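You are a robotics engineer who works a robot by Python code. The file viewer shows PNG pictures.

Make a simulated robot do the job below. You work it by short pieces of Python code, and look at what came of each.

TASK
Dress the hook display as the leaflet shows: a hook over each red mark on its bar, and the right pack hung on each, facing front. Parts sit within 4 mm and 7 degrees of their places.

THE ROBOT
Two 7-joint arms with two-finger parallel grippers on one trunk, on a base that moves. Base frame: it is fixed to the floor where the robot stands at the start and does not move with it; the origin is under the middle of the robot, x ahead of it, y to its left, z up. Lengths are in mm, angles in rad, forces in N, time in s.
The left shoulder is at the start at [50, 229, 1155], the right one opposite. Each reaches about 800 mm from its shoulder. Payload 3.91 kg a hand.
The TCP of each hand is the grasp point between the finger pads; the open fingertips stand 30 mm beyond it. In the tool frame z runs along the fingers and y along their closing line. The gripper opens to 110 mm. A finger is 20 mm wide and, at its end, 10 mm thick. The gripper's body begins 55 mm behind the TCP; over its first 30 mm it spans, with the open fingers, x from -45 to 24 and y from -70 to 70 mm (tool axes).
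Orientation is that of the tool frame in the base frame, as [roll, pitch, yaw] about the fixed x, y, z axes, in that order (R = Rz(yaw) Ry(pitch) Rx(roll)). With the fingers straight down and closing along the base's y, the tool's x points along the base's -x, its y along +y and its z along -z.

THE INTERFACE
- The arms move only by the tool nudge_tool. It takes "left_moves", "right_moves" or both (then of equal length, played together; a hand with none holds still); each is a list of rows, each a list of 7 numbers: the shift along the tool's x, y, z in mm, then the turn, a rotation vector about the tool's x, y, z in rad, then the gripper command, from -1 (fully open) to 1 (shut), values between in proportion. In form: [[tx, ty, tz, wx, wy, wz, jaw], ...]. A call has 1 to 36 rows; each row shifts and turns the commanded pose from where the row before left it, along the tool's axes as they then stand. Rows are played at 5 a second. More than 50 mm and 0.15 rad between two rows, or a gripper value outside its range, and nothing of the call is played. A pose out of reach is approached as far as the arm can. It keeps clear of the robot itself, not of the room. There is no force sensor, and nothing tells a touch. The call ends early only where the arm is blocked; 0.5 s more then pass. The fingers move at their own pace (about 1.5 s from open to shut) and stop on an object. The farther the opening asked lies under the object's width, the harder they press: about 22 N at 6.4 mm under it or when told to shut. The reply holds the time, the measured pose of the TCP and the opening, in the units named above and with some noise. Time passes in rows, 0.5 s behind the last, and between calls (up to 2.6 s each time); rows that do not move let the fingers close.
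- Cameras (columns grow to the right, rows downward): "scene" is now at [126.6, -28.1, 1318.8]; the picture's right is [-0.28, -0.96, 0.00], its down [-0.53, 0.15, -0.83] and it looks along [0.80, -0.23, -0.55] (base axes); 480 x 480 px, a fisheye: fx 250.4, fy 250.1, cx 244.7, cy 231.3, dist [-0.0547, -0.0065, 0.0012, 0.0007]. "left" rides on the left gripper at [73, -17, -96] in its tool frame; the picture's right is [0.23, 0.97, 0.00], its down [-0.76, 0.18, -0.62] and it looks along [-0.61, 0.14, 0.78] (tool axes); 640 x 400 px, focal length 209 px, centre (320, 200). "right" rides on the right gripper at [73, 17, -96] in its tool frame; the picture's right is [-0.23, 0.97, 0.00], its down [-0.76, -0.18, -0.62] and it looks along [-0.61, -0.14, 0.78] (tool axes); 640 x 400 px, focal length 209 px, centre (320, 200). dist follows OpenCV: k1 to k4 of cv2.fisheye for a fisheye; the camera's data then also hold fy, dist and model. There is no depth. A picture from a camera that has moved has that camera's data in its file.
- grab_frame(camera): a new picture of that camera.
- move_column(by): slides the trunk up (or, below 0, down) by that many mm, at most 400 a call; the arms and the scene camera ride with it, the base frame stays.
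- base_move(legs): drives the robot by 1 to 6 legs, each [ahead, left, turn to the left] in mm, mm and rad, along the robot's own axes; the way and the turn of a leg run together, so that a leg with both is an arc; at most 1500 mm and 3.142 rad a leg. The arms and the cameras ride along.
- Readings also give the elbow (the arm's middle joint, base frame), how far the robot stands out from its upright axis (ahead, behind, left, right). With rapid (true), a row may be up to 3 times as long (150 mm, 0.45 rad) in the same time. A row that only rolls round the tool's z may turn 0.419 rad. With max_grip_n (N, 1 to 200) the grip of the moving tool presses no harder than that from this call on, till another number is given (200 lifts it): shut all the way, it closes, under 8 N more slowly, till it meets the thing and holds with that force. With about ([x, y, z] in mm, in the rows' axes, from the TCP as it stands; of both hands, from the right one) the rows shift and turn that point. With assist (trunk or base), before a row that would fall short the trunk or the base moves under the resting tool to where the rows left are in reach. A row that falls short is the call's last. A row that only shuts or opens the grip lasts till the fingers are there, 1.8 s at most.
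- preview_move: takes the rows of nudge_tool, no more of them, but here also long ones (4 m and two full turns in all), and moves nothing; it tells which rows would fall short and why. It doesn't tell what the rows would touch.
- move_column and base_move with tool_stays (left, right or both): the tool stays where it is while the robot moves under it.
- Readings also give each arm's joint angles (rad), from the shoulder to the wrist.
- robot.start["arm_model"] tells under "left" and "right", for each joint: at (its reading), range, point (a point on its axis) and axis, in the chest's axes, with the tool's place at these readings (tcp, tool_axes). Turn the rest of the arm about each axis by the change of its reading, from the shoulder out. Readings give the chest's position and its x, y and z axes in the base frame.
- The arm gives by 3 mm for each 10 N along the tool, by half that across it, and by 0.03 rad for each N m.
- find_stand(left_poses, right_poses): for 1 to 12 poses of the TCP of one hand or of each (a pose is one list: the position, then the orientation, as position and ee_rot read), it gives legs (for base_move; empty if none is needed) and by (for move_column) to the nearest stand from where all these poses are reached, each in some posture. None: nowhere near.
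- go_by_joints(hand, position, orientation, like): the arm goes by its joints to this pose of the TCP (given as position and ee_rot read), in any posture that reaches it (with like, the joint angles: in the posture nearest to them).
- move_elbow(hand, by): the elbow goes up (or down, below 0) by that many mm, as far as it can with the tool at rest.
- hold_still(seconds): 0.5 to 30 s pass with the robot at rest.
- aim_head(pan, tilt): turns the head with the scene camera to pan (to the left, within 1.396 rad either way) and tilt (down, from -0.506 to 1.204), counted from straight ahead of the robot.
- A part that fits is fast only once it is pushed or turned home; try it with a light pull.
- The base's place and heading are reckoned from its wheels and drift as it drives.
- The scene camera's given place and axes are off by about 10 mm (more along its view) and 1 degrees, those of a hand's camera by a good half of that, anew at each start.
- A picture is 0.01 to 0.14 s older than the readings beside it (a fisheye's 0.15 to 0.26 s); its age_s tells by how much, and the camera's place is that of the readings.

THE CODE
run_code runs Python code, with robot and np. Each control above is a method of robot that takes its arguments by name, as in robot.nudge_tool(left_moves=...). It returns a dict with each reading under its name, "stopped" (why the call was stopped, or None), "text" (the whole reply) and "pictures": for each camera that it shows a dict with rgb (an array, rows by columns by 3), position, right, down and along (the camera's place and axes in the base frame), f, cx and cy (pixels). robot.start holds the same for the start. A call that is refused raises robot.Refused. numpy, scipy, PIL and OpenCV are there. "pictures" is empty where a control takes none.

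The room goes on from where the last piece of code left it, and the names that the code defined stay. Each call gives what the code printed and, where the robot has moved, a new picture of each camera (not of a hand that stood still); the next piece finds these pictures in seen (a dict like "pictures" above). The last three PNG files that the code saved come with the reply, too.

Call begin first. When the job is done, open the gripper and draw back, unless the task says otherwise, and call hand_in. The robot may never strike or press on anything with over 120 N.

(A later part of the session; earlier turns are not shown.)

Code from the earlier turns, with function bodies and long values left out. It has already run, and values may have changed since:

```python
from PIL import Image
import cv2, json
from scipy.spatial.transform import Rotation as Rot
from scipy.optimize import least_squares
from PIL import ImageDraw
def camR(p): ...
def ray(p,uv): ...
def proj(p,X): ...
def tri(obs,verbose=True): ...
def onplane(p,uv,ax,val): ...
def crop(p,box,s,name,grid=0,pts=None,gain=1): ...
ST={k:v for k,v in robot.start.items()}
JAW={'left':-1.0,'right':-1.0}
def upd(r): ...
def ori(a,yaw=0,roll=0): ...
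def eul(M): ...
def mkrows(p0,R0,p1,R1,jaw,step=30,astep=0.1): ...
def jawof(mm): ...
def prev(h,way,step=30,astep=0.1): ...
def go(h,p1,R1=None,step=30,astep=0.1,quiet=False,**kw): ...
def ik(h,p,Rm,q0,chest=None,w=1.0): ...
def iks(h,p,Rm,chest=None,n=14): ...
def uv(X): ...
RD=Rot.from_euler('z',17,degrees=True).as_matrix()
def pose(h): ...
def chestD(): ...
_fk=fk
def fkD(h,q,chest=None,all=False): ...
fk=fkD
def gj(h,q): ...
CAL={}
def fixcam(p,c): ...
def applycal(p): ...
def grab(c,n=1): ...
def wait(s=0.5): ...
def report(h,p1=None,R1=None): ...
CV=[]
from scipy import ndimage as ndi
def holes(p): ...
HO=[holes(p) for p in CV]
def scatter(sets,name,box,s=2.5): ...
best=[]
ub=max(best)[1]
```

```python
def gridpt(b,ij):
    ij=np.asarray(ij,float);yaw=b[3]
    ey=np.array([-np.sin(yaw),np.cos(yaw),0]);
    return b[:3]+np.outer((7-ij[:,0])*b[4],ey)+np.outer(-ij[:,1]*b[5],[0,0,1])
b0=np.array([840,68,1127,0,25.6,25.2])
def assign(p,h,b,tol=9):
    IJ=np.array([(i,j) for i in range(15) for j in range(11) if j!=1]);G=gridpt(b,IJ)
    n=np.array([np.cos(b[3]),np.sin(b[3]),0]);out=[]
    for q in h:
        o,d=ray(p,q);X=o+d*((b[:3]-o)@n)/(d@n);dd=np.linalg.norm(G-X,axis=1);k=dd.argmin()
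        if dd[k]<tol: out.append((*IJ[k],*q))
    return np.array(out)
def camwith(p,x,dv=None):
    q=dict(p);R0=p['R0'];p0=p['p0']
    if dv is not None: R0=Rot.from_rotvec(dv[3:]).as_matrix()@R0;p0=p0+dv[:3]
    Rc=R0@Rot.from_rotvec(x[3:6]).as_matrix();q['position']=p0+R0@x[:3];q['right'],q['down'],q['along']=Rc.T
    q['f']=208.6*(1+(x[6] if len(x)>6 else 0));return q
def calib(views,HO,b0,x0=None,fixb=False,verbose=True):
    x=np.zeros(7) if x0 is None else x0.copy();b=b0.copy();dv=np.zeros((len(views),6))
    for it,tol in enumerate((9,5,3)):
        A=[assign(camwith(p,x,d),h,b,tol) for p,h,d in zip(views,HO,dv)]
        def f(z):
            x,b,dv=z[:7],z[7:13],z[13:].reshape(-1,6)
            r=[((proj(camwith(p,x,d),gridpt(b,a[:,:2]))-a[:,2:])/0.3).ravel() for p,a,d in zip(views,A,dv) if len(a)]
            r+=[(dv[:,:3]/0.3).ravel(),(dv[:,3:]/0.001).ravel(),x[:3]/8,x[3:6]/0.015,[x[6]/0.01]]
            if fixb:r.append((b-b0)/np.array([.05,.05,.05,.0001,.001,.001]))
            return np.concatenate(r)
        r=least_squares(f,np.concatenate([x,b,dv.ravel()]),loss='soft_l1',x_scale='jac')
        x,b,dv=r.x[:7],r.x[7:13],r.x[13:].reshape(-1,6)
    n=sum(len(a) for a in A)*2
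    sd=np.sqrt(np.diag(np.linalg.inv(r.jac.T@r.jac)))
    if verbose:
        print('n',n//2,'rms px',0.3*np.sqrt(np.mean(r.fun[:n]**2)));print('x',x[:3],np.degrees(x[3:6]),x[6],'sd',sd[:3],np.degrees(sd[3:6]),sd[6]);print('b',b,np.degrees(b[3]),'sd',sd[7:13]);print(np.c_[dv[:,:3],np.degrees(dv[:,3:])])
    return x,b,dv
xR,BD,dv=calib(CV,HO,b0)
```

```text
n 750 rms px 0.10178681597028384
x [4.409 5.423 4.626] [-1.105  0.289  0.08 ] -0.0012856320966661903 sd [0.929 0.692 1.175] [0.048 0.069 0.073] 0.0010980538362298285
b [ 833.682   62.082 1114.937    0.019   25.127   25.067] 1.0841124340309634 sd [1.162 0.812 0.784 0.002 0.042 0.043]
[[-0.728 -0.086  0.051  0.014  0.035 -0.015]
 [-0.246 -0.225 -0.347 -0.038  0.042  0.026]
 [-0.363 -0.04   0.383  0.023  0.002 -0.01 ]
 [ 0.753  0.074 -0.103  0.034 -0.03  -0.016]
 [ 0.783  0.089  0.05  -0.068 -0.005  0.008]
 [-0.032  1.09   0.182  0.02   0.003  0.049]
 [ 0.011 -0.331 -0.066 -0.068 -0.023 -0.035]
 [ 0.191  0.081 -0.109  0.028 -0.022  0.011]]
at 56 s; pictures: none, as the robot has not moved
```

```python
CAL['right']=xR
for p in CV: applycal(p)
def chk(h,p,Rm,dz=0,q0=None,dx=0,dy=0):
    cp,cR=chestD();q,e,mg=ik(h,np.array(p,float),Rm,q0 if q0 is not None else ST[h+'_joint angles'],(cp+[dx,dy,dz],cR))
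    print(p,q.round(2),'err %.1f margin %.2f'%(e,mg),'elbow',fk(h,q,(cp+[dx,dy,dz],cR),True)[2][3].round())
for dz in (0,100):
  for a in (30,45,60):
    print(dz,a)
    for p in ([565,15,900],[565,-120,900],[745,215,1110],[750,-90,1140]): chk('right',p,ori(a),dz)
```

```text
0 30
[565, 15, 900] [ 0.87  0.63 -1.5   2.26 -0.13 -1.62 -1.63] err 0.0 margin 0.25 elbow [ 389. -285.  983.]
[565, -120, 900] [ 0.64  1.14 -1.25  2.38 -0.11 -1.21 -1.67] err 0.0 margin 0.13 elbow [ 280. -392. 1037.]
[745, 215, 1110] [ 1.74 -0.09 -1.61  1.25  0.71 -1.36 -1.7 ] err 0.0 margin 0.31 elbow [ 490.  -72. 1201.]
[750, -90, 1140] [ 1.73  0.81 -1.51  1.81  0.81 -1.18 -2.  ] err 0.0 margin 0.70 elbow [ 411. -330. 1189.]
0 45
[565, 15, 900] [ 1.27  0.62 -1.72  2.24  0.4  -1.56 -1.44] err 0.0 margin 0.27 elbow [ 438. -283. 1070.]
[565, -120, 900] [ 0.93  1.14 -1.36  2.36  0.36 -1.26 -1.78] err 0.0 margin 0.16 elbow [ 308. -392. 1066.]
[745, 215, 1110] [ 1.81 -0.14 -1.6   1.05  1.07 -1.35 -1.89] err 0.0 margin 0.26 elbow [ 483.  -56. 1221.]
[750, -90, 1140] [ 1.84  0.74 -1.56  1.63  1.16 -1.27 -2.18] err 0.0 margin 0.74 elbow [ 421. -312. 1217.]
0 60
[565, 15, 900] [ 1.46  0.61 -1.76  2.15  0.82 -1.43 -1.49] err 0.0 margin 0.36 elbow [ 450. -280. 1117.]
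[565, -120, 900] [ 1.21  1.1  -1.49  2.26  0.79 -1.3  -1.88] err 0.0 margin 0.25 elbow [ 335. -387. 1096.]
[745, 215, 1110] [ 1.83 -0.25 -1.56  0.73  1.34 -1.43 -2.15] err 0.0 margin 0.15 elbow [ 473.  -23. 1226.]
[750, -90, 1140] [ 1.9   0.63 -1.6   1.39  1.44 -1.41 -2.36] err 0.0 margin 0.60 elbow [ 436. -284. 1237.]
100 30
[565, 15, 900] [ 0.7   0.6  -1.57  2.02 -0.36 -1.42 -1.52] err 0.0 margin 0.50 elbow [ 358. -278. 1046.]
[565, -120, 900] [ 0.46  1.02 -1.29  2.12 -0.4  -1.07 -1.52] err 0.0 margin 0.39 elbow [ 271. -373. 1093.]
[745, 215, 1110] [ 1.46 -0.09 -1.57  1.25  0.42 -1.36 -1.66] err 0.0 margin 0.32 elbow [ 492.  -72. 1216.]
[750, -90, 1140] [ 1.46  0.83 -1.48  1.85  0.54 -1.11 -1.9 ] err 0.0 margin 0.67 elbow [ 410. -334. 1227.]
100 45
[565, 15, 900] [ 0.66  0.59 -1.37  2.04 -0.01 -1.44 -1.74] err 0.0 margin 0.47 elbow [ 355. -276. 1042.]
[565, -120, 900] [ 0.73  1.05 -1.44  2.15  0.07 -1.1  -1.66] err 0.0 margin 0.36 elbow [ 304. -377. 1125.]
[745, 215, 1110] [ 1.57 -0.12 -1.6   1.11  0.82 -1.32 -1.8 ] err 0.0 margin 0.28 elbow [ 492.  -61. 1251.]
[750, -90, 1140] [ 1.61  0.77 -1.55  1.71  0.94 -1.17 -2.08] err 0.0 margin 0.80 elbow [ 423. -320. 1261.]
100 60
[565, 15, 900] [ 1.03  0.6  -1.62  2.    0.49 -1.4  -1.62] err 0.0 margin 0.52 elbow [ 416. -277. 1113.]
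[565, -120, 900] [ 0.87  1.02 -1.43  2.1   0.51 -1.16 -1.87] err 0.0 margin 0.42 elbow [ 325. -373. 1138.]
[745, 215, 1110] [ 1.63 -0.2  -1.58  0.86  1.16 -1.34 -2.03] err 0.0 margin 0.20 elbow [ 486.  -37. 1267.]
[750, -90, 1140] [ 1.7   0.68 -1.59  1.51  1.27 -1.29 -2.27] err 0.0 margin 0.72 elbow [ 439. -298. 1283.]
at 56 s; pictures: none, as the robot has not moved
```

```python
r=upd(robot.move_column(by=80))
RV=[]
for p,o in [([590,-50,1060],(45,0,0)),([560,-40,990],(35,0,0)),([560,-170,980],(30,35,0))]:
    go('right',p,ori(*o));wait();RV.append(grab('right',3))
for i,n in zip((0,1,2),'abc'): crop(RV[i],(160,40,480,260),4,n+'.png',20)
```

```text
right p=[ 591.7  -46.6 1060.6] open=109.9 q=[ 1.46  0.87 -1.6   2.32  0.65 -1.46 -1.63] elbow=[ 403. -345. 1209.] t=59.6 err=[1.7 3.4 0.6] rot=[ 0.06 -0.09 -0.24]
right p=[560.3 -41.3 989.6] open=109.9 q=[ 1.26  0.84 -1.82  2.38  0.11 -1.5  -1.41] elbow=[ 398. -340. 1159.] t=61.2 err=[ 0.3 -1.3 -0.4] rot=[-0.05 -0.    0.14]
right p=[ 561.8 -169.5  979.8] open=109.9 q=[ 1.4   1.53 -1.99  2.17  0.14 -0.11 -2.02] elbow=[ 214. -426. 1213.] t=63.5 err=[ 1.8  0.5 -0.2] rot=[ 0.06 -0.16  0.26]
at 64 s; pictures: scene, right, left, a.png, b.png, c.png
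```

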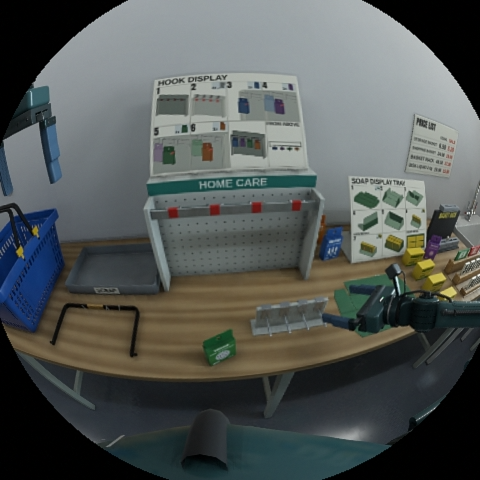

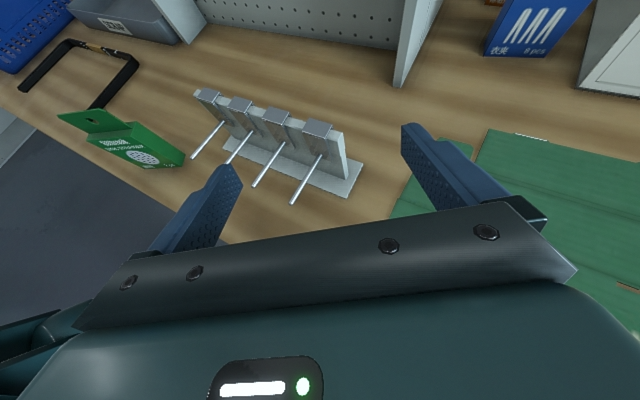

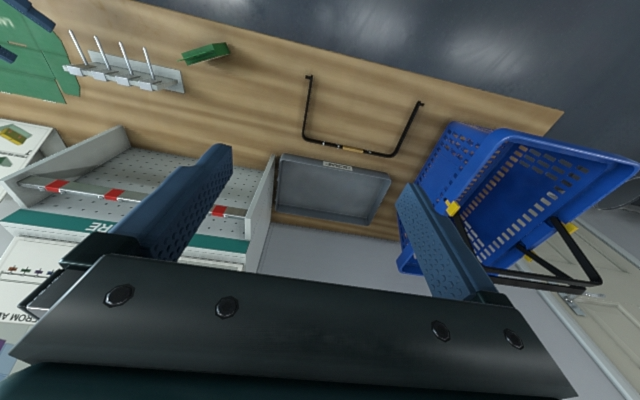

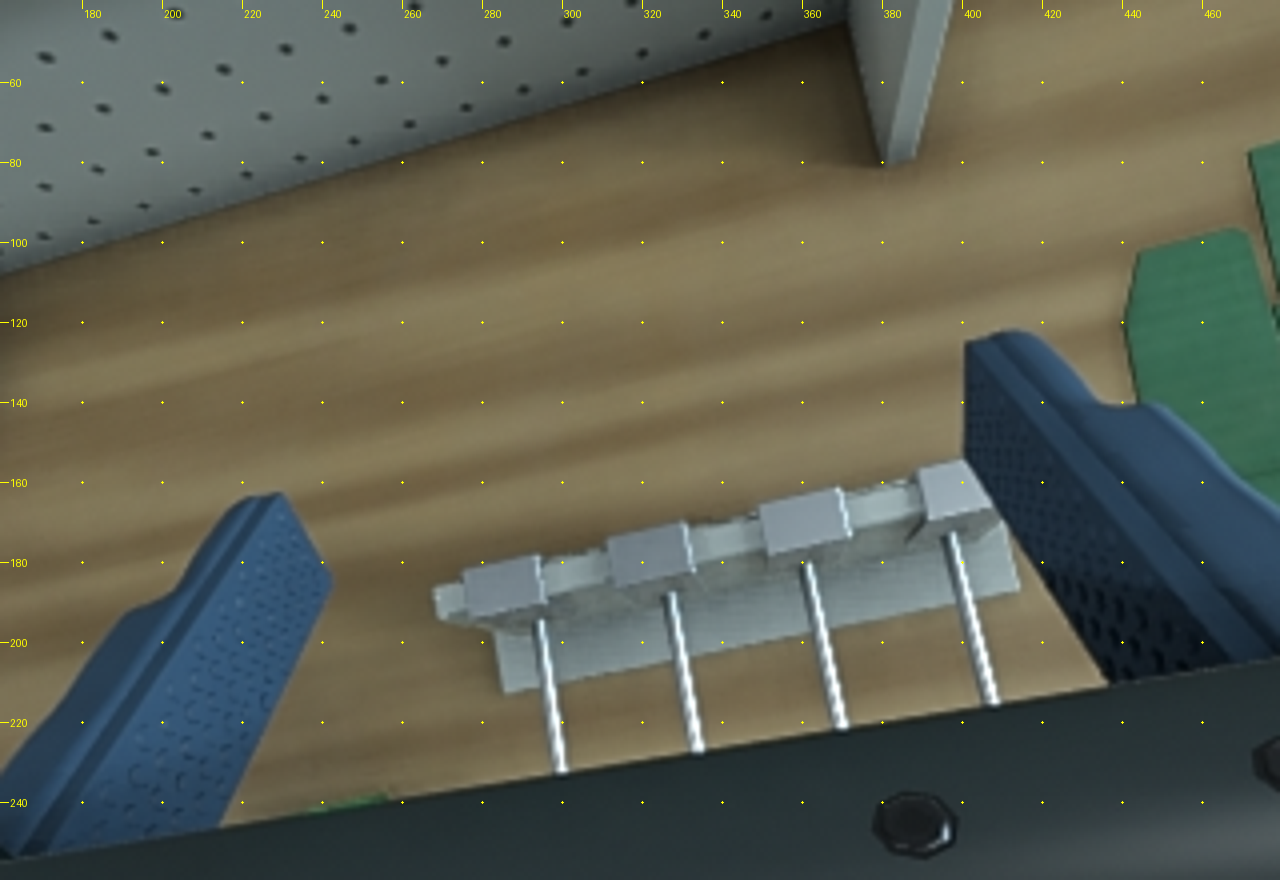

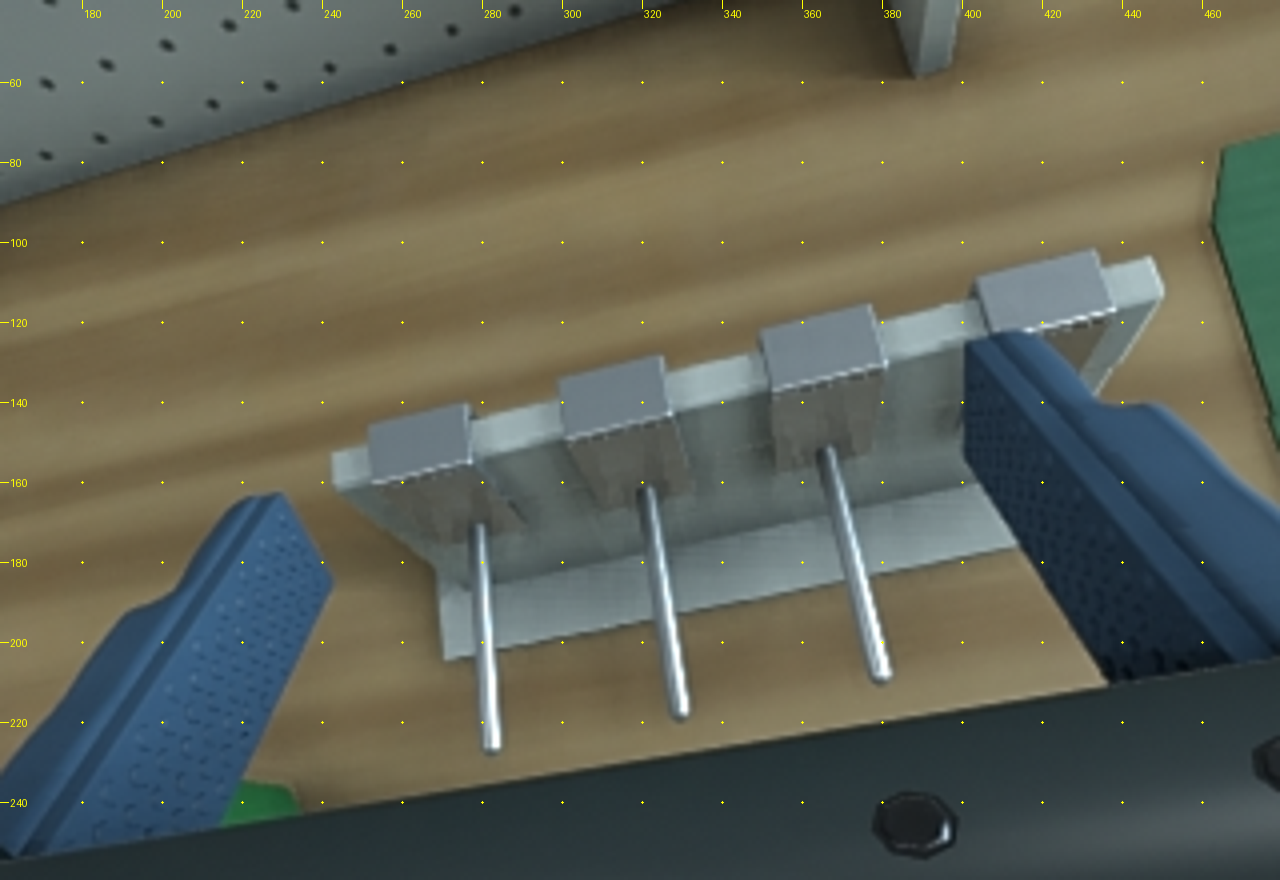

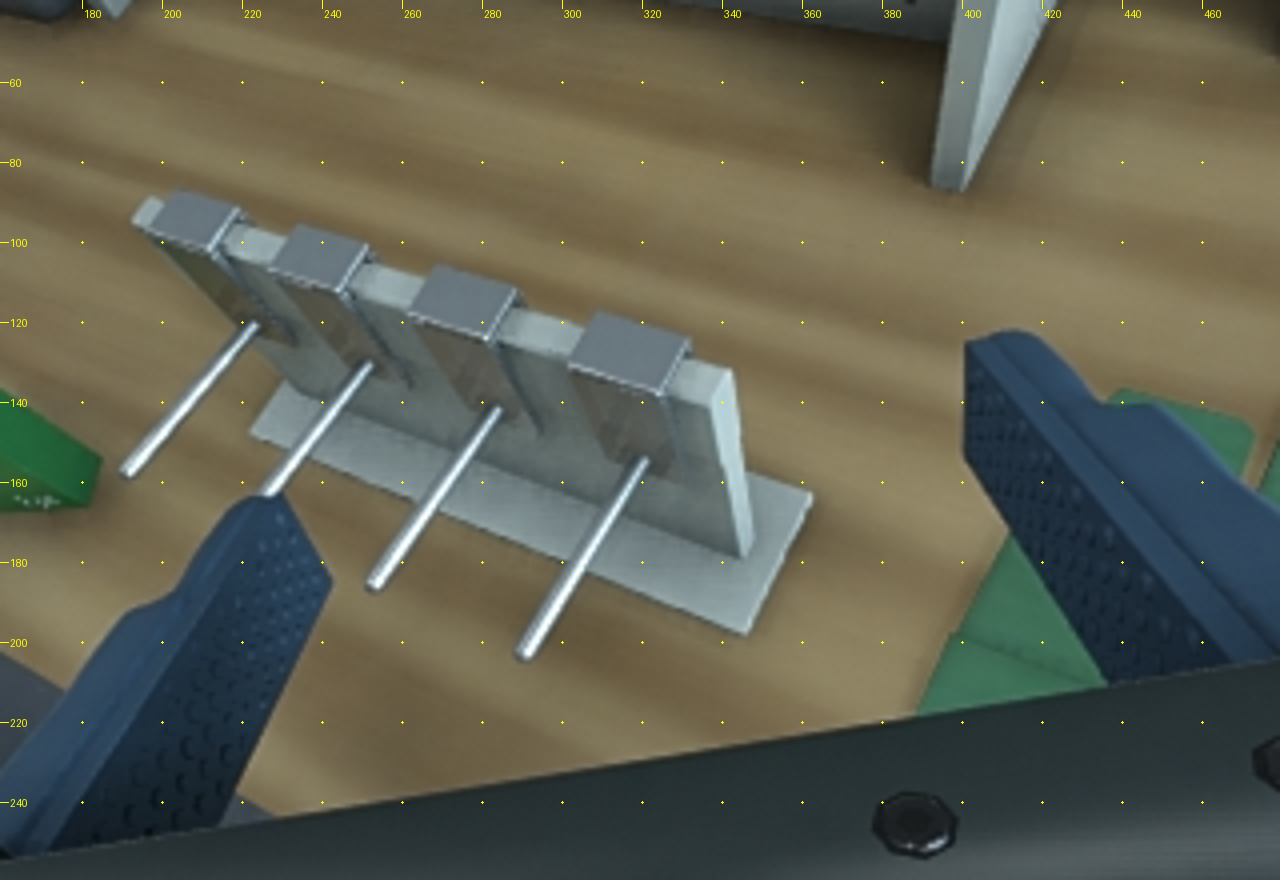

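```python
allv=CV+RV;allh=HO+[holes(p) for p in RV]
xR,BD,dv=calib(allv,allh,BD,xR);CAL['right']=xR
for p in allv:applycal(p)
def px(x,y,box=(160,40),s=4): return (box[0]+x/s-.5,box[1]+y/s-.5)
A,B,C=RV
print('h1 tip');tri([(B,px(492,746)),(C,px(128,470))])
print('h1 root');tri([(A,px(541,620)),(B,px(479,524)),(C,px(255,324))])
print('h2 root');tri([(A,px(670,593)),(B,px(646,488)),(C,px(369,364))])
print('h2 tip');tri([(B,px(681,712)),(C,(227.5,163))])
print('h3 root');tri([(A,px(807,563)),(B,px(826,448)),(C,px(497,410))])
print('h3 tip');tri([(B,px(881,675)),(C,px(374,582))])
print('h4 root');tri([(A,px(950,533)),(C,px(643,459))])
print('h3 top corners BL BR FR FL')
for a,b,c in [((759,505),(758,328),(437,264)),((841,487),(871,304),(520,288)),((852,537),(888,370),(494,340)),((768,555),(769,392),(408,315))]:
    tri([(A,px(*a)),(B,px(*b)),(C,px(*c))])
print('h1 top corners')
for a,b,c in [((463,570),(367,425),(176,190)),((540,555),(470,403),(243,208)),((545,603),(475,463),(215,253)),((466,617),(372,485),(147,230))]:
    tri([(A,px(*a)),(B,px(*b)),(C,px(*c))])
print('base');tri([(A,px(503,694)),(B,px(444,661)),(C,px(249,434))]);tri([(A,px(1020,590)),(C,px(747,636))])
print('plate top L');tri([(A,px(433,588)),(B,px(331,453)),(C,px(150,197))]);tri([(A,px(436,619)),(B,px(333,488)),(C,px(131,220))])
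print('plate top R');tri([(B,px(1153,256)),(C,px(732,369))]);tri([(B,px(1164,294)),(C,px(711,405))])
print('foot');tri([(A,px(882,166)),(B,px(918,78)),(C,px(931,187))])
```

```text
n 898 rms px 0.10406544946784245
x [4.65  5.315 5.534] [-1.079  0.271  0.073] -0.0018617017366502153 sd [0.714 0.51  0.64 ] [0.041 0.04  0.052] 0.0009571237693903353
b [ 834.042   62.04  1114.644    0.019   25.093   25.025] 1.0958428273657628 sd [0.656 0.705 0.532 0.001 0.036 0.037]
[[-0.49   0.119  0.031  0.016  0.044  0.002]
 [-0.199 -0.178 -0.359 -0.047  0.047  0.03 ]
 [-0.306 -0.093  0.46   0.014  0.003 -0.007]
 [ 0.837  0.142  0.005  0.019 -0.038 -0.014]
 [ 0.8    0.212  0.022 -0.074  0.004  0.014]
 [-0.089  1.104  0.198  0.014  0.009  0.045]
 [ 0.004 -0.414 -0.009 -0.077 -0.02  -0.036]
 [ 0.279  0.134 -0.224  0.027 -0.013  0.016]
 [-0.043 -0.166  0.863 -0.019 -0.05   0.035]
 [ 0.053 -0.257 -0.52  -0.001  0.025 -0.056]
 [-0.061  0.002 -0.082  0.066  0.009 -0.027]]
h1 tip
tri [554.224   5.079 907.796] res [-0.118 -0.507 -0.227  0.584]
h1 root
tri [612.723   4.647 903.255] res [-0.441 -0.402  0.505  0.289 -0.22  -0.08 ]
h2 root
tri [613.637 -40.008 902.683] res [-0.364 -0.552  0.422  0.246 -0.281  0.074]
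h2 tip
tri [560.418 -39.748 902.735] res [-1.189 -5.112 -2.192  5.677]
h3 root
tri [614.378 -85.579 902.918] res [-0.176 -0.36   0.254  0.315 -0.105 -0.115]
h3 tip
tri [555.898 -86.077 908.209] res [-0.163 -0.707 -0.301  0.762]
h4 root
tri [ 615.06  -130.881  903.498] res [ 0.092 -0.505 -0.292  0.296]
h3 top corners BL BR FR FL
tri [628.675 -72.944 936.5  ] res [-0.491 -0.94   0.598  0.353 -0.478  0.183]
tri [629.154 -96.838 935.856] res [-0.128 -1.035  0.244  0.001 -0.615  0.618]
tri [614.666 -97.373 933.962] res [-0.071 -0.931  0.001 -0.672 -0.76   1.279]
tri [614.155 -72.739 934.716] res [-0.581 -0.846  0.585  0.179 -0.458  0.314]
h1 top corners
tri [626.868  17.841 936.146] res [-0.775 -0.255  0.783  0.173 -0.278 -0.075]
tri [627.354  -6.751 935.48 ] res [-0.49  -0.795  0.505 -0.092 -0.625  0.604]
tri [613.208  -5.825 933.526] res [-0.203 -0.902  0.268  0.    -0.602  0.578]
tri [612.665  18.657 934.846] res [-0.068 -0.282  0.048 -0.163 -0.254  0.376]
base
tri [594.105  38.513 850.924] res [-0.197 -0.171  0.184 -0.054 -0.165  0.167]
tri [ 598.409 -163.485  850.245] res [ 0.105 -0.666 -0.377  0.389]
plate top L
tri [623.79   28.828 933.365] res [-0.503 -0.209  0.487 -0.016 -0.263  0.13 ]
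tri [614.557  28.75  933.557] res [-0.197 -0.641  0.247  0.015 -0.459  0.401]
plate top R
tri [ 627.271 -153.227  934.085] res [-0.125 -0.502 -0.149  0.513]
tri [ 618.046 -152.893  933.805] res [-0.056 -0.226 -0.07   0.231]
foot
tri [ 773.361 -148.518  849.567] res [ 0.764 -0.531 -0.416  0.253 -0.34   0.078]
at 64 s; pictures: none, as the robot has not moved
```

```python
CVr=[camwith(p,xR,d) for p,d in zip(allv,dv)]
def redness(p):
    a=p['rgb'].astype(float);return (a[...,0]-(a[...,1]+a[...,2])/2)/np.maximum(a.sum(2)/3,20)
def redcont(p):
    r=redness(p);r4=cv2.resize(r.astype(np.float32),None,fx=4,fy=4,interpolation=cv2.INTER_CUBIC)
    a=p['rgb'].astype(np.float32);d=a[...,0]-(a[...,1]+a[...,2])/2;d4=cv2.resize(d,None,fx=4,fy=4,interpolation=cv2.INTER_CUBIC)
    m=((d4>34)&(cv2.resize(a[...,1]-a[...,2],None,fx=4,fy=4)<12)).astype(np.uint8)
    cs,_=cv2.findContours(m,cv2.RETR_EXTERNAL,cv2.CHAIN_APPROX_NONE)
    return [(c[:,0,:]+.5)/4-.5 for c in cs if cv2.contourArea(c)>16*80]
from scipy.spatial import ConvexHull
def polydist(poly,pts):
    # signed distance to convex hull
    h=ConvexHull(poly);return (pts@h.equations[:,:2].T+h.equations[:,2]).max(1)
def markbox(m,k):
    u0,v0,yaw,zt,zb,th,w,sp=m
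    n=np.array([np.cos(yaw),np.sin(yaw),0]);e=np.array([-np.sin(yaw),np.cos(yaw),0])
    c=np.array([u0,v0,0])+e*sp*(1.5-k)
    return np.array([c+n*a+e*b+[0,0,z] for a in(0,th) for b in(-w/2,w/2) for z in(zt,zb)])
m0=np.array([778,62,0.019,1122,1092,7,24,100.])
obs=[]
for vi,p in enumerate(CVr[:8]):
    for c in redcont(p):
        if c.min()<2 or c[:,0].max()>637: continue
        for k in range(4):
            P=proj(p,markbox(m0,k))
            if np.linalg.norm(P.mean(0)-c.mean(0))<22 and 0.6<cv2.contourArea(c.astype(np.float32))/ConvexHull(P).volume<1.5: obs.append((vi,k,c[::4]))
print([(a,b) for a,b,c in obs])
r=least_squares(lambda m:np.concatenate([polydist(proj(CVr[vi],markbox(m,k)),c) for vi,k,c in obs]),m0,loss='soft_l1',f_scale=.3,x_scale=[1,1,.01,1,1,1,1,1])
BAR=r.x;print(BAR,np.degrees(BAR[2]),np.median(np.abs(r.fun)))
crop(CVr[5],(280,20,500,140),6,'a.png',0,pts=np.concatenate([proj(CVr[5],markbox(BAR,k)) for k in (1,2)]))
for k in range(4):print(markbox(BAR,k).mean(0))
```

```text
[(0, 1), (0, 2), (0, 3), (1, 1), (1, 2), (1, 3), (2, 0), (2, 1), (3, 3), (4, 2), (4, 3), (5, 0), (5, 1), (5, 2), (6, 0), (6, 1), (6, 2), (7, 0), (7, 1), (7, 2), (7, 3)]
[ 778.852   60.728    0.019 1122.169 1095.553    0.34    22.639  100.388] 1.0615403154691656 0.1735897085294198
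[ 776.233  211.287 1108.861]
[ 778.093  110.917 1108.861]
[ 779.952   10.546 1108.861]
[ 781.812  -89.824 1108.861]
at 64 s; pictures: a.png
```

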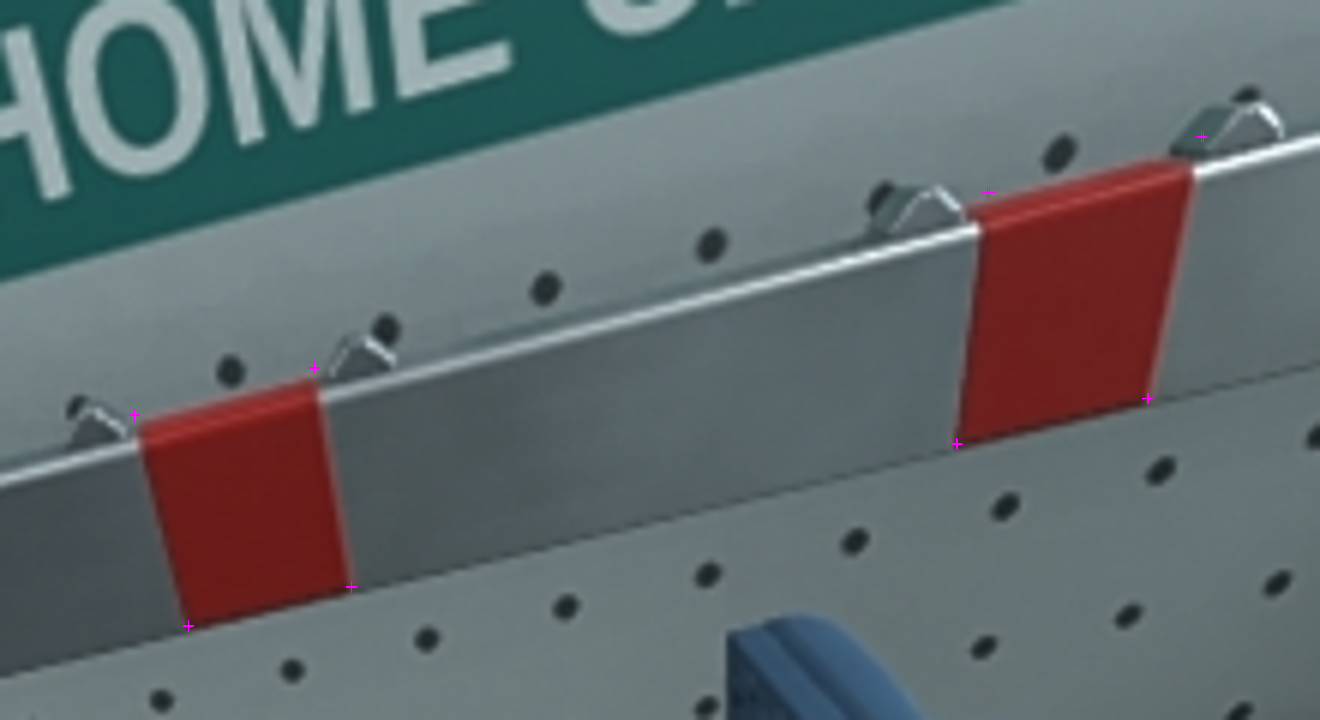

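```python
go('right',[600,-100,1100],ori(40,0,0))
go('right',[700,-40,1180],ori(45,0,0))
BV=[]
for p,o in [([760,-40,1190],(55,0,0)),([745,60,1180],(45,0,0))]:
    go('right',p,ori(*o));wait();BV.append(grab('right',3))
for i,n in zip((0,1),'ab'): crop(BV[i],(160,40,480,260),4,n+'.png',20)
```

```text
right p=[ 599.3  -99.6 1103.8] open=109.9 q=[ 1.78  1.06 -1.82  2.37  0.72 -1.28 -1.66] elbow=[ 355. -381. 1262.] t=65.8 err=[-0.7  0.4  3.8] rot=[ 0.02  0.04 -0.33]
right p=[ 699.8  -38.1 1179. ] open=109.9 q=[ 1.88  0.71 -1.68  1.87  1.08 -1.29 -1.89] elbow=[ 424. -303. 1302.] t=67.3 err=[-0.2  1.9 -1. ] rot=[-0.23 -0.04  0.04]
right p=[ 758.5  -39.7 1188. ] open=109.9 q=[ 1.86  0.56 -1.64  1.46  1.32 -1.31 -2.19] elbow=[ 452. -267. 1307.] t=68.4 err=[-1.5  0.3 -2. ] rot=[ 0.26 -0.07  0.11]
right p=[ 745.6   56.7 1182. ] open=109.9 q=[ 1.85  0.36 -1.68  1.54  1.09 -1.29 -1.87] elbow=[ 475. -209. 1311.] t=70.2 err=[ 0.6 -3.3  2. ] rot=[-0.23 -0.15 -0.13]
at 71 s; pictures: scene, right, a.png, b.png
```

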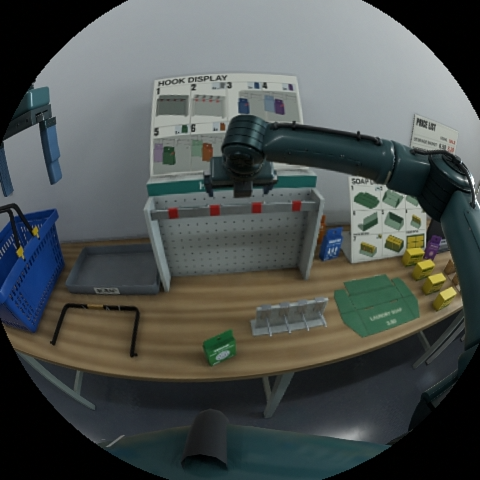

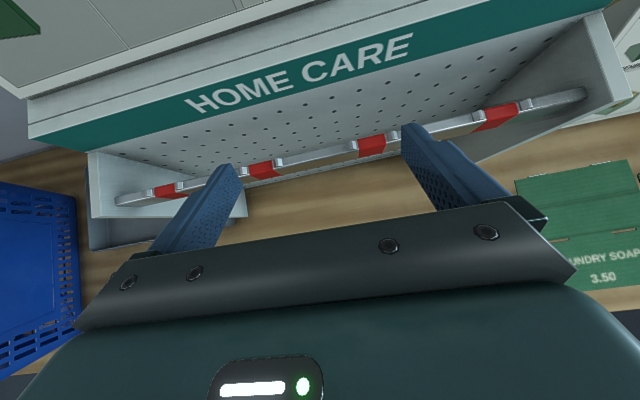

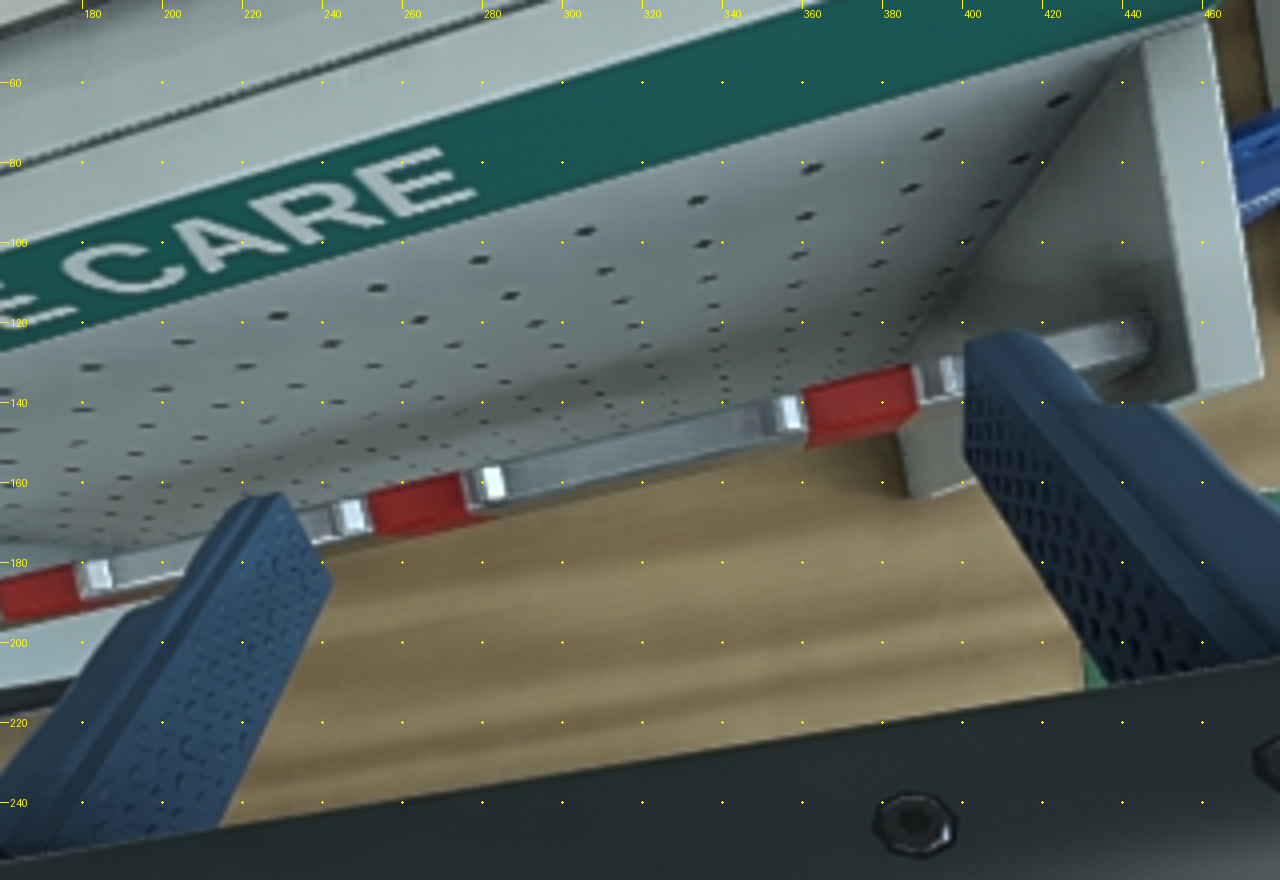

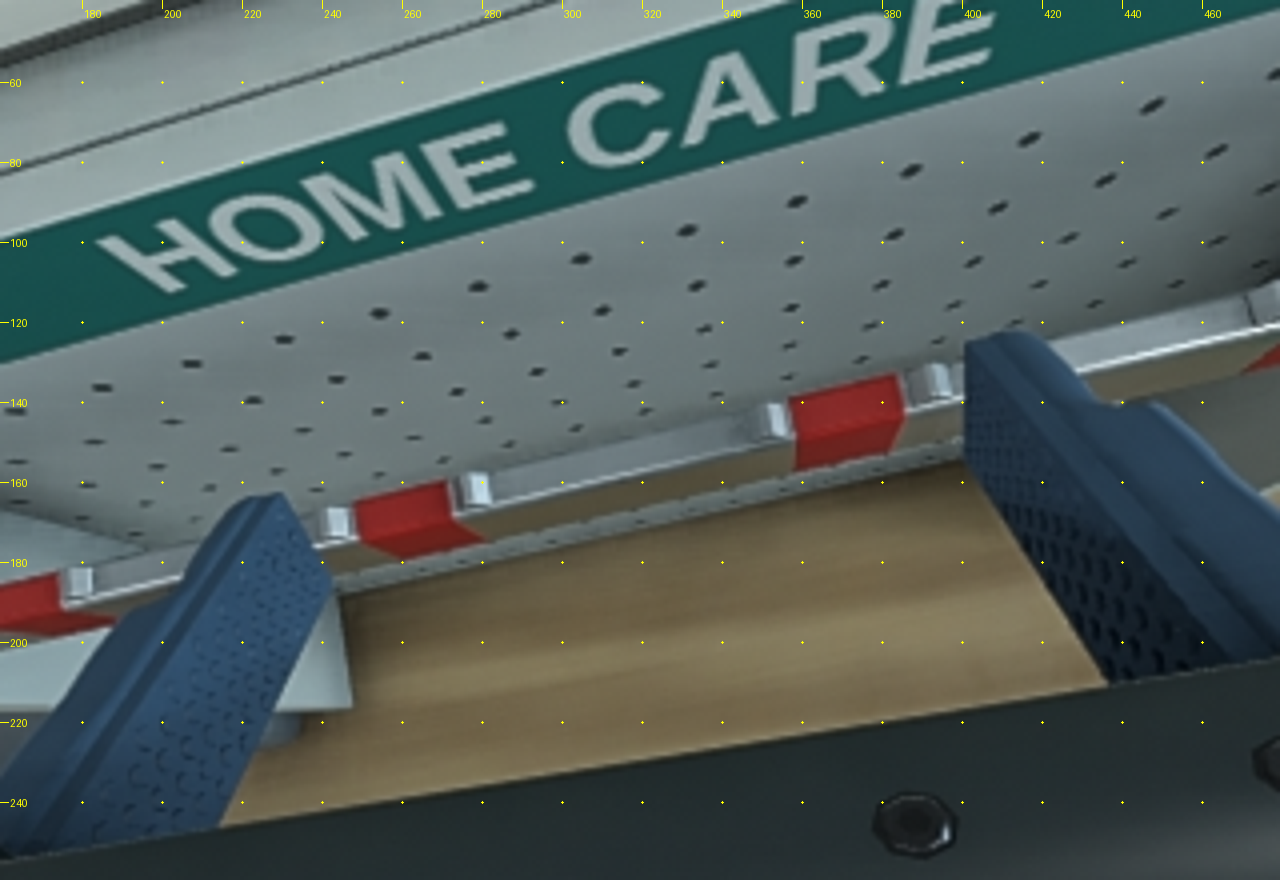

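```python
allv=CV+RV+BV;allh=allh[:11]+[holes(p) for p in BV]
xR,BD,dv=calib(allv,allh,BD,xR);CAL['right']=xR
for p in allv:applycal(p)
CVr=[camwith(p,xR,d) for p,d in zip(allv,dv)]
m0=np.array([778,60.7,0.019,1119,1095,8,23,100.3])
obs=[]
for vi,p in enumerate(CVr):
    if 8<=vi<11:continue
    for c in redcont(p):
        if c.min()<2 or c[:,0].max()>637: continue
        for k in range(4):
            P=proj(p,markbox(m0,k))
            if np.abs(polydist(P,c)).max()<3: obs.append((vi,k,c[::4]))
print([(a,b) for a,b,c in obs])
r=least_squares(lambda m:np.concatenate([polydist(proj(CVr[vi],markbox(m,k)),c) for vi,k,c in obs]),m0,loss='soft_l1',f_scale=.3,x_scale=[1,1,.01,1,1,1,1,1])
BAR=r.x;print(BAR,np.degrees(BAR[2]),np.median(np.abs(r.fun)))
crop(CVr[5],(280,20,500,140),6,'a.png',0,pts=np.concatenate([proj(CVr[5],markbox(BAR,k)) for k in (1,2)]))
crop(CVr[12],(220,110,420,200),6,'b.png',0,pts=np.concatenate([proj(CVr[12],markbox(BAR,k)) for k in (1,2)]))
for k in range(4):print(markbox(BAR,k).mean(0))
```

```text
n 996 rms px 0.11002939556907874
x [4.802 5.323 5.025] [-1.107  0.249  0.046] -0.0014470482426734404 sd [0.713 0.428 0.548] [0.036 0.032 0.046] 0.0008799984249563278
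b [ 833.501   61.947 1114.892    0.019   25.072   25.009] 1.1129146232700988 sd [0.463 0.717 0.527 0.001 0.036 0.037]
[[-0.383  0.217 -0.015  0.018  0.045 -0.005]
 [-0.179 -0.105 -0.357 -0.035  0.043  0.023]
 [-0.308 -0.073  0.513  0.018  0.006 -0.023]
 [ 0.787  0.134 -0.054  0.027 -0.046 -0.021]
 [ 0.843  0.359  0.042 -0.059 -0.001  0.008]
 [-0.098  1.087  0.251  0.022  0.005  0.029]
 [-0.028 -0.487 -0.025 -0.076 -0.02  -0.057]
 [ 0.341  0.096 -0.19   0.033 -0.022  0.003]
 [-0.088 -0.154  0.679 -0.028 -0.052  0.037]
 [ 0.066 -0.251 -0.588 -0.008  0.022 -0.06 ]
 [-0.054  0.086 -0.104  0.085  0.011 -0.021]
 [ 1.853 -0.651  0.216  0.011 -0.011  0.04 ]
 [-0.949  0.036 -0.1    0.027  0.05   0.055]]
[(0, 3), (1, 2), (1, 3), (2, 1), (4, 3), (5, 1), (6, 0), (7, 1), (7, 2), (11, 3), (12, 2)]
[ 778.102   60.738    0.02  1119.763 1095.942    9.663   22.104  100.451] 1.147642831788399 0.19043924068775198
[ 779.915  211.481 1107.852]
[ 781.927  111.05  1107.852]
[ 783.939   10.619 1107.852]
[ 785.951  -89.812 1107.852]
at 71 s; pictures: a.png, b.png
```

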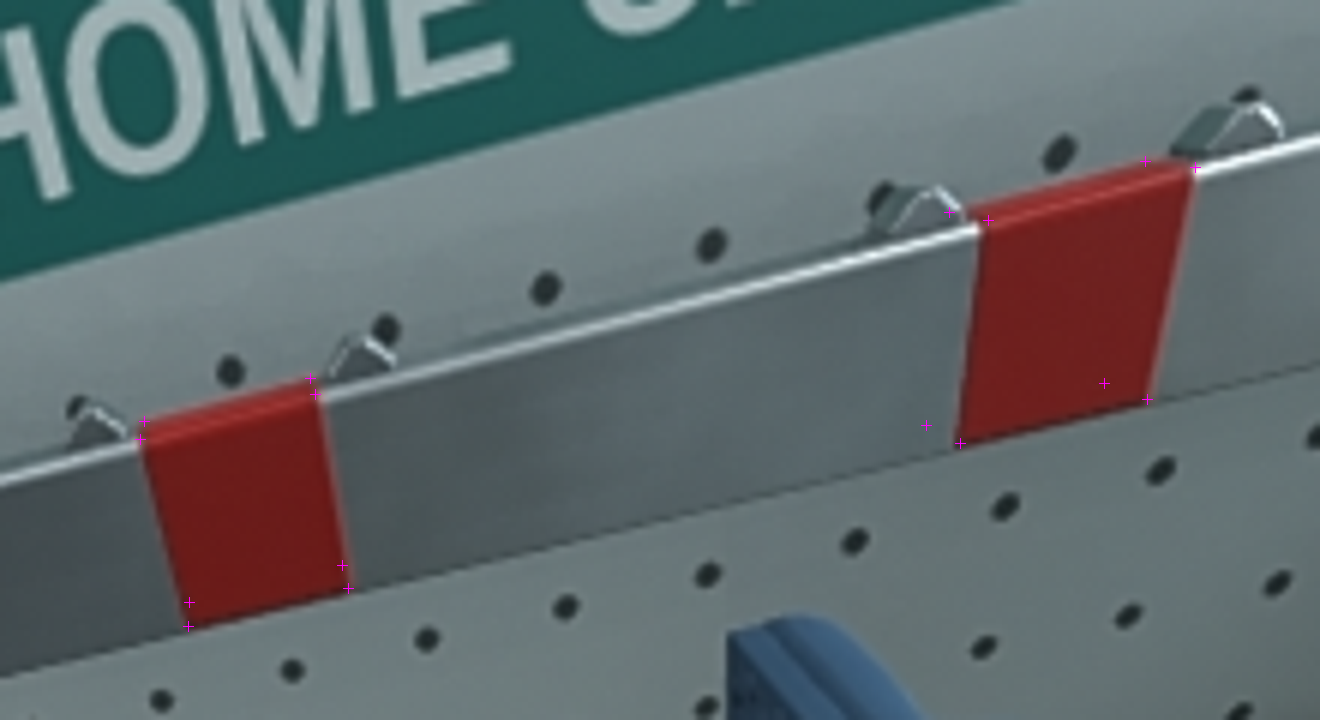

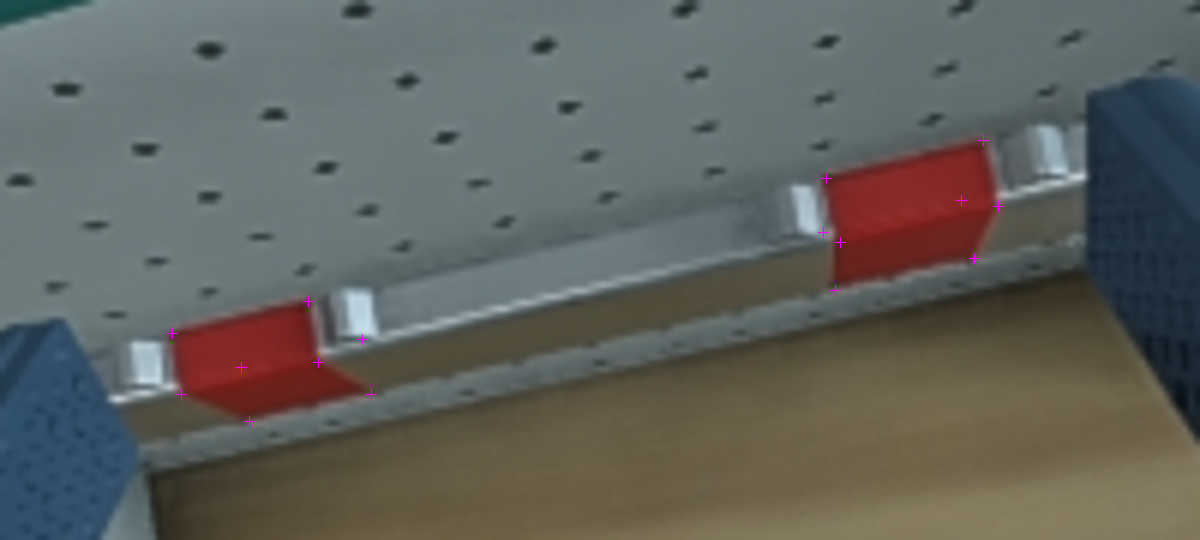

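```python
def toolcam(p):
    P,T=p['tool'];q=dict(p);q['position']=T.T@(p['position']-P)
    for k in('right','down','along'):q[k]=T.T@p[k]
    return q
TC=toolcam(BV[1]);print(TC['position'],TC['along'])
for q,y in [((400.5,124.7),55),((400.3,153.5),55),((229.5,162.3),-55),((242.2,184),-55)]:
    print(onplane(TC,q,1,y),onplane(TC,q,2,30))
go('right',[640,60,1150],ori(45))
GV=[]
for p,o in [([500,110,1050],(40,0,0)),([500,20,1030],(35,25,0))]:
    go('right',p,ori(*o));wait();GV.append(grab('right',3))
for i,n in zip((0,1),'ab'): crop(GV[i],(160,40,480,260),4,n+'.png',20)
```

```text
[ 66.006  19.848 -94.437] [-0.623 -0.141  0.769]
[14.462 55.    22.756] [11.276 57.173 30.   ]
[-3.533 55.    22.238] [-8.159 57.338 30.   ]
[ 11.206 -55.     30.339] [ 11.355 -54.797  30.   ]
[ -7.368 -55.     30.592] [ -7.02  -54.645  30.   ]
right p=[ 638.3   58.9 1151.4] open=109.9 q=[ 1.87  0.46 -1.7   1.98  1.04 -1.45 -1.56] elbow=[ 464. -238. 1309.] t=72.1 err=[-1.7 -1.1  1.4] rot=[-0.15  0.31 -0.05]
right p=[ 499.   112.6 1049. ] open=109.9 q=[ 1.66  0.12 -1.88  2.28  0.73 -1.8  -0.96] elbow=[ 499. -135. 1259.] t=73.8 err=[-1.   2.6 -1. ] rot=[ 0.02 -0.08  0.35]
right p=[ 501.8   54.9 1037.2] open=109.9 q=[ 1.74  0.45 -2.13  2.51  0.37 -1.5  -1.11] elbow=[ 471. -236. 1277.] t=75.4 err=[ 1.8 34.9  7.2] rot=[-0.29  1.91 -8.89]
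at 76 s; pictures: scene, right, a.png, b.png
```

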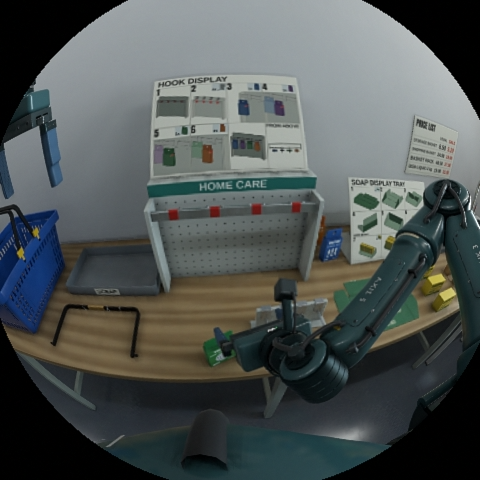

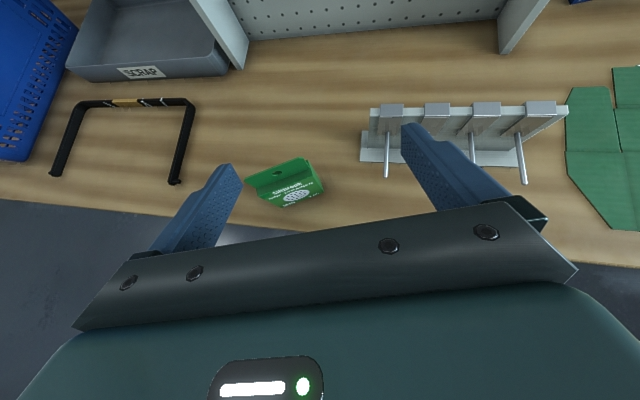

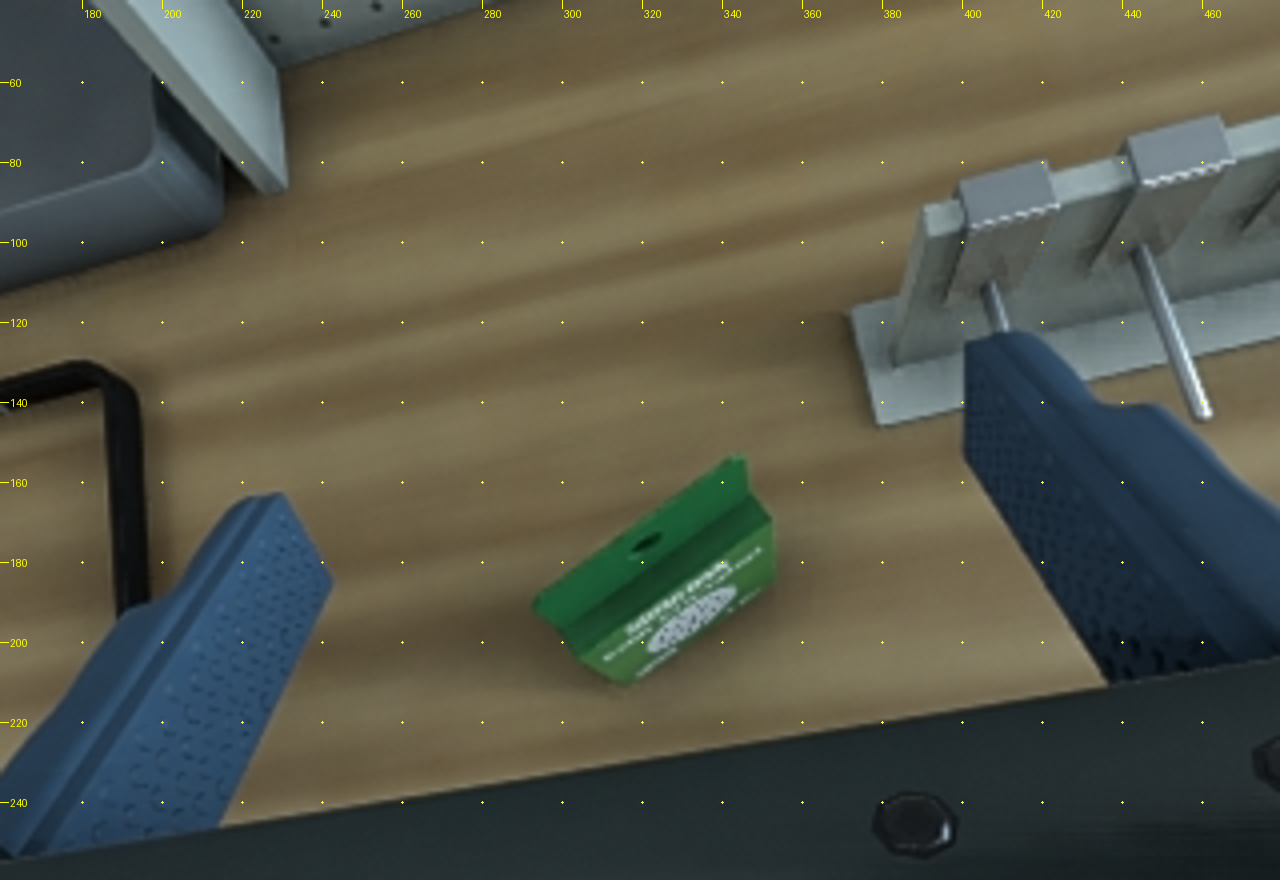

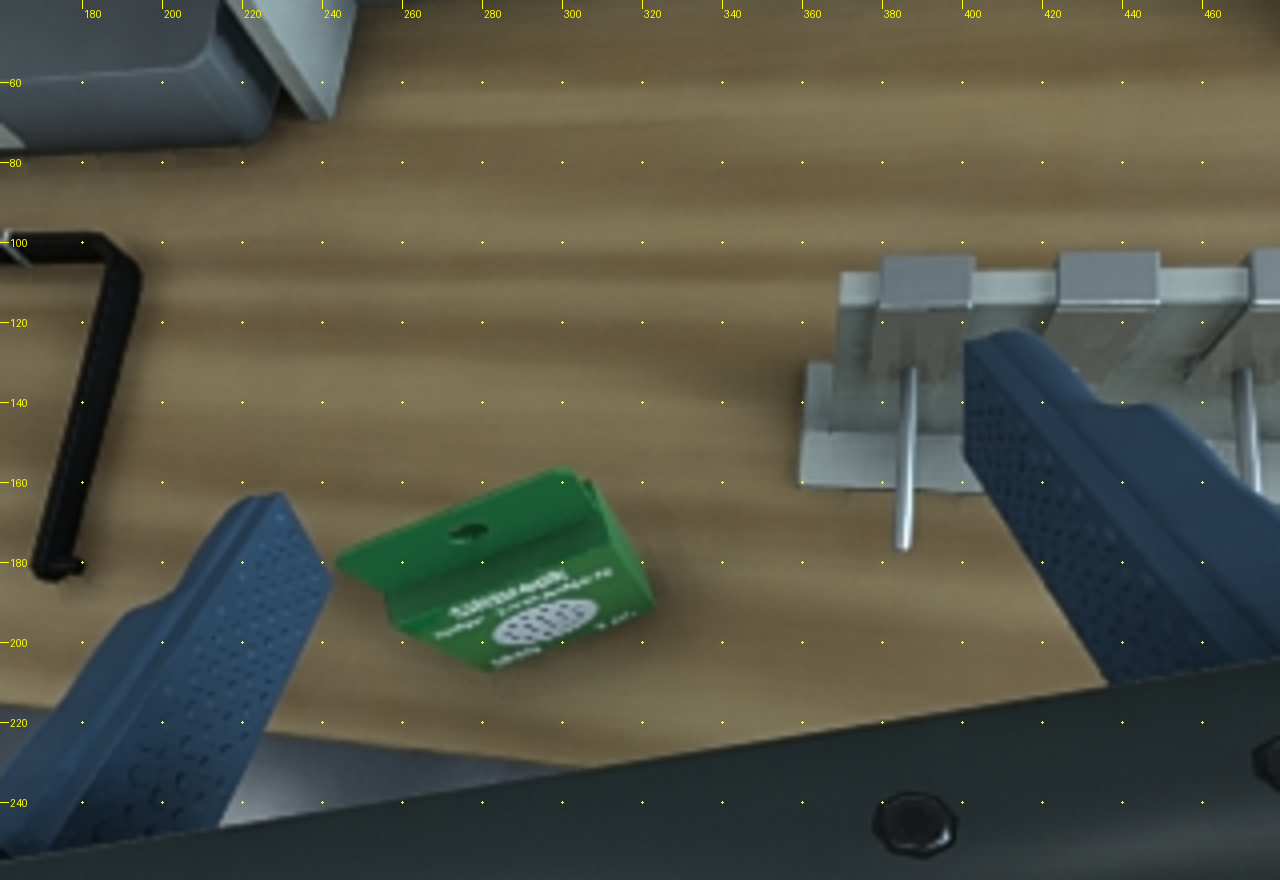

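```python
A,B=GV
print('hole');tri([(A,px(647,543)),(B,px(468,532))])
print('top FL');tri([(A,px(578,660)),(B,px(391,626))])
print('top FR');tri([(A,px(772,520)),(B,px(606,541))])
print('bot FL');tri([(A,px(624,688)),(B,px(485,672))])
print('bot FR');tri([(A,px(776,584)),(B,px(656,606))])
print('tab TL');tri([(A,px(533,601)),(B,px(336,560))])
print('tab TR');tri([(A,px(740,455)),(B,px(565,468))])
def grip(h,mm=None,shut=False,**kw):
    JAW[h]=1.0 if shut else jawof(mm)
    r=upd(robot.nudge_tool(**{h+'_moves':[[0,0,0,0,0,0,JAW[h]]]},**kw));print('opening',ST[h+'_opening']);return r
JAW['right']=jawof(26)
go('right',[560,-60,1020],ori(45,1.1))
go('right',[560,-131,960],ori(45,1.1));wait()
H=grab('right',3);crop(H,(200,40,440,240),5,'a.png',20)
```

```text
hole
tri [537.787 119.056 942.292] res [ 0.014  0.079  0.007 -0.08 ]
top FL
tri [512.902 146.779 923.429] res [-0.026 -0.144 -0.014  0.147]
top FR
tri [542.827  84.332 926.555] res [-0.037 -0.213 -0.02   0.213]
bot FL
tri [513.868 148.733 842.335] res [ 0.006  0.031  0.003 -0.031]
bot FR
tri [544.638  84.268 844.092] res [-0.127 -0.718 -0.067  0.72 ]
tab TL
tri [524.331 149.881 952.924] res [ 0.075  0.425  0.041 -0.435]
tab TR
tri [552.771  90.318 953.878] res [-0.018 -0.109 -0.01   0.109]
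right p=[ 562.5  -62.2 1021.2] open=25.7 q=[ 1.83  0.84 -2.18  2.4   0.53 -1.26 -1.3 ] elbow=[ 403. -335. 1277.] t=77.4 err=[ 2.5 -2.2  1.2] rot=[-0.18 -0.1   0.07]
right p=[ 558.4 -128.8  956.1] open=25.7 q=[ 1.55  1.11 -2.16  2.33  0.24 -1.09 -1.44] elbow=[ 340. -392. 1222.] t=78.8 err=[-1.6  2.2 -3.9] rot=[0.1  0.08 0.02]
at 79 s; pictures: scene, right, a.png
```

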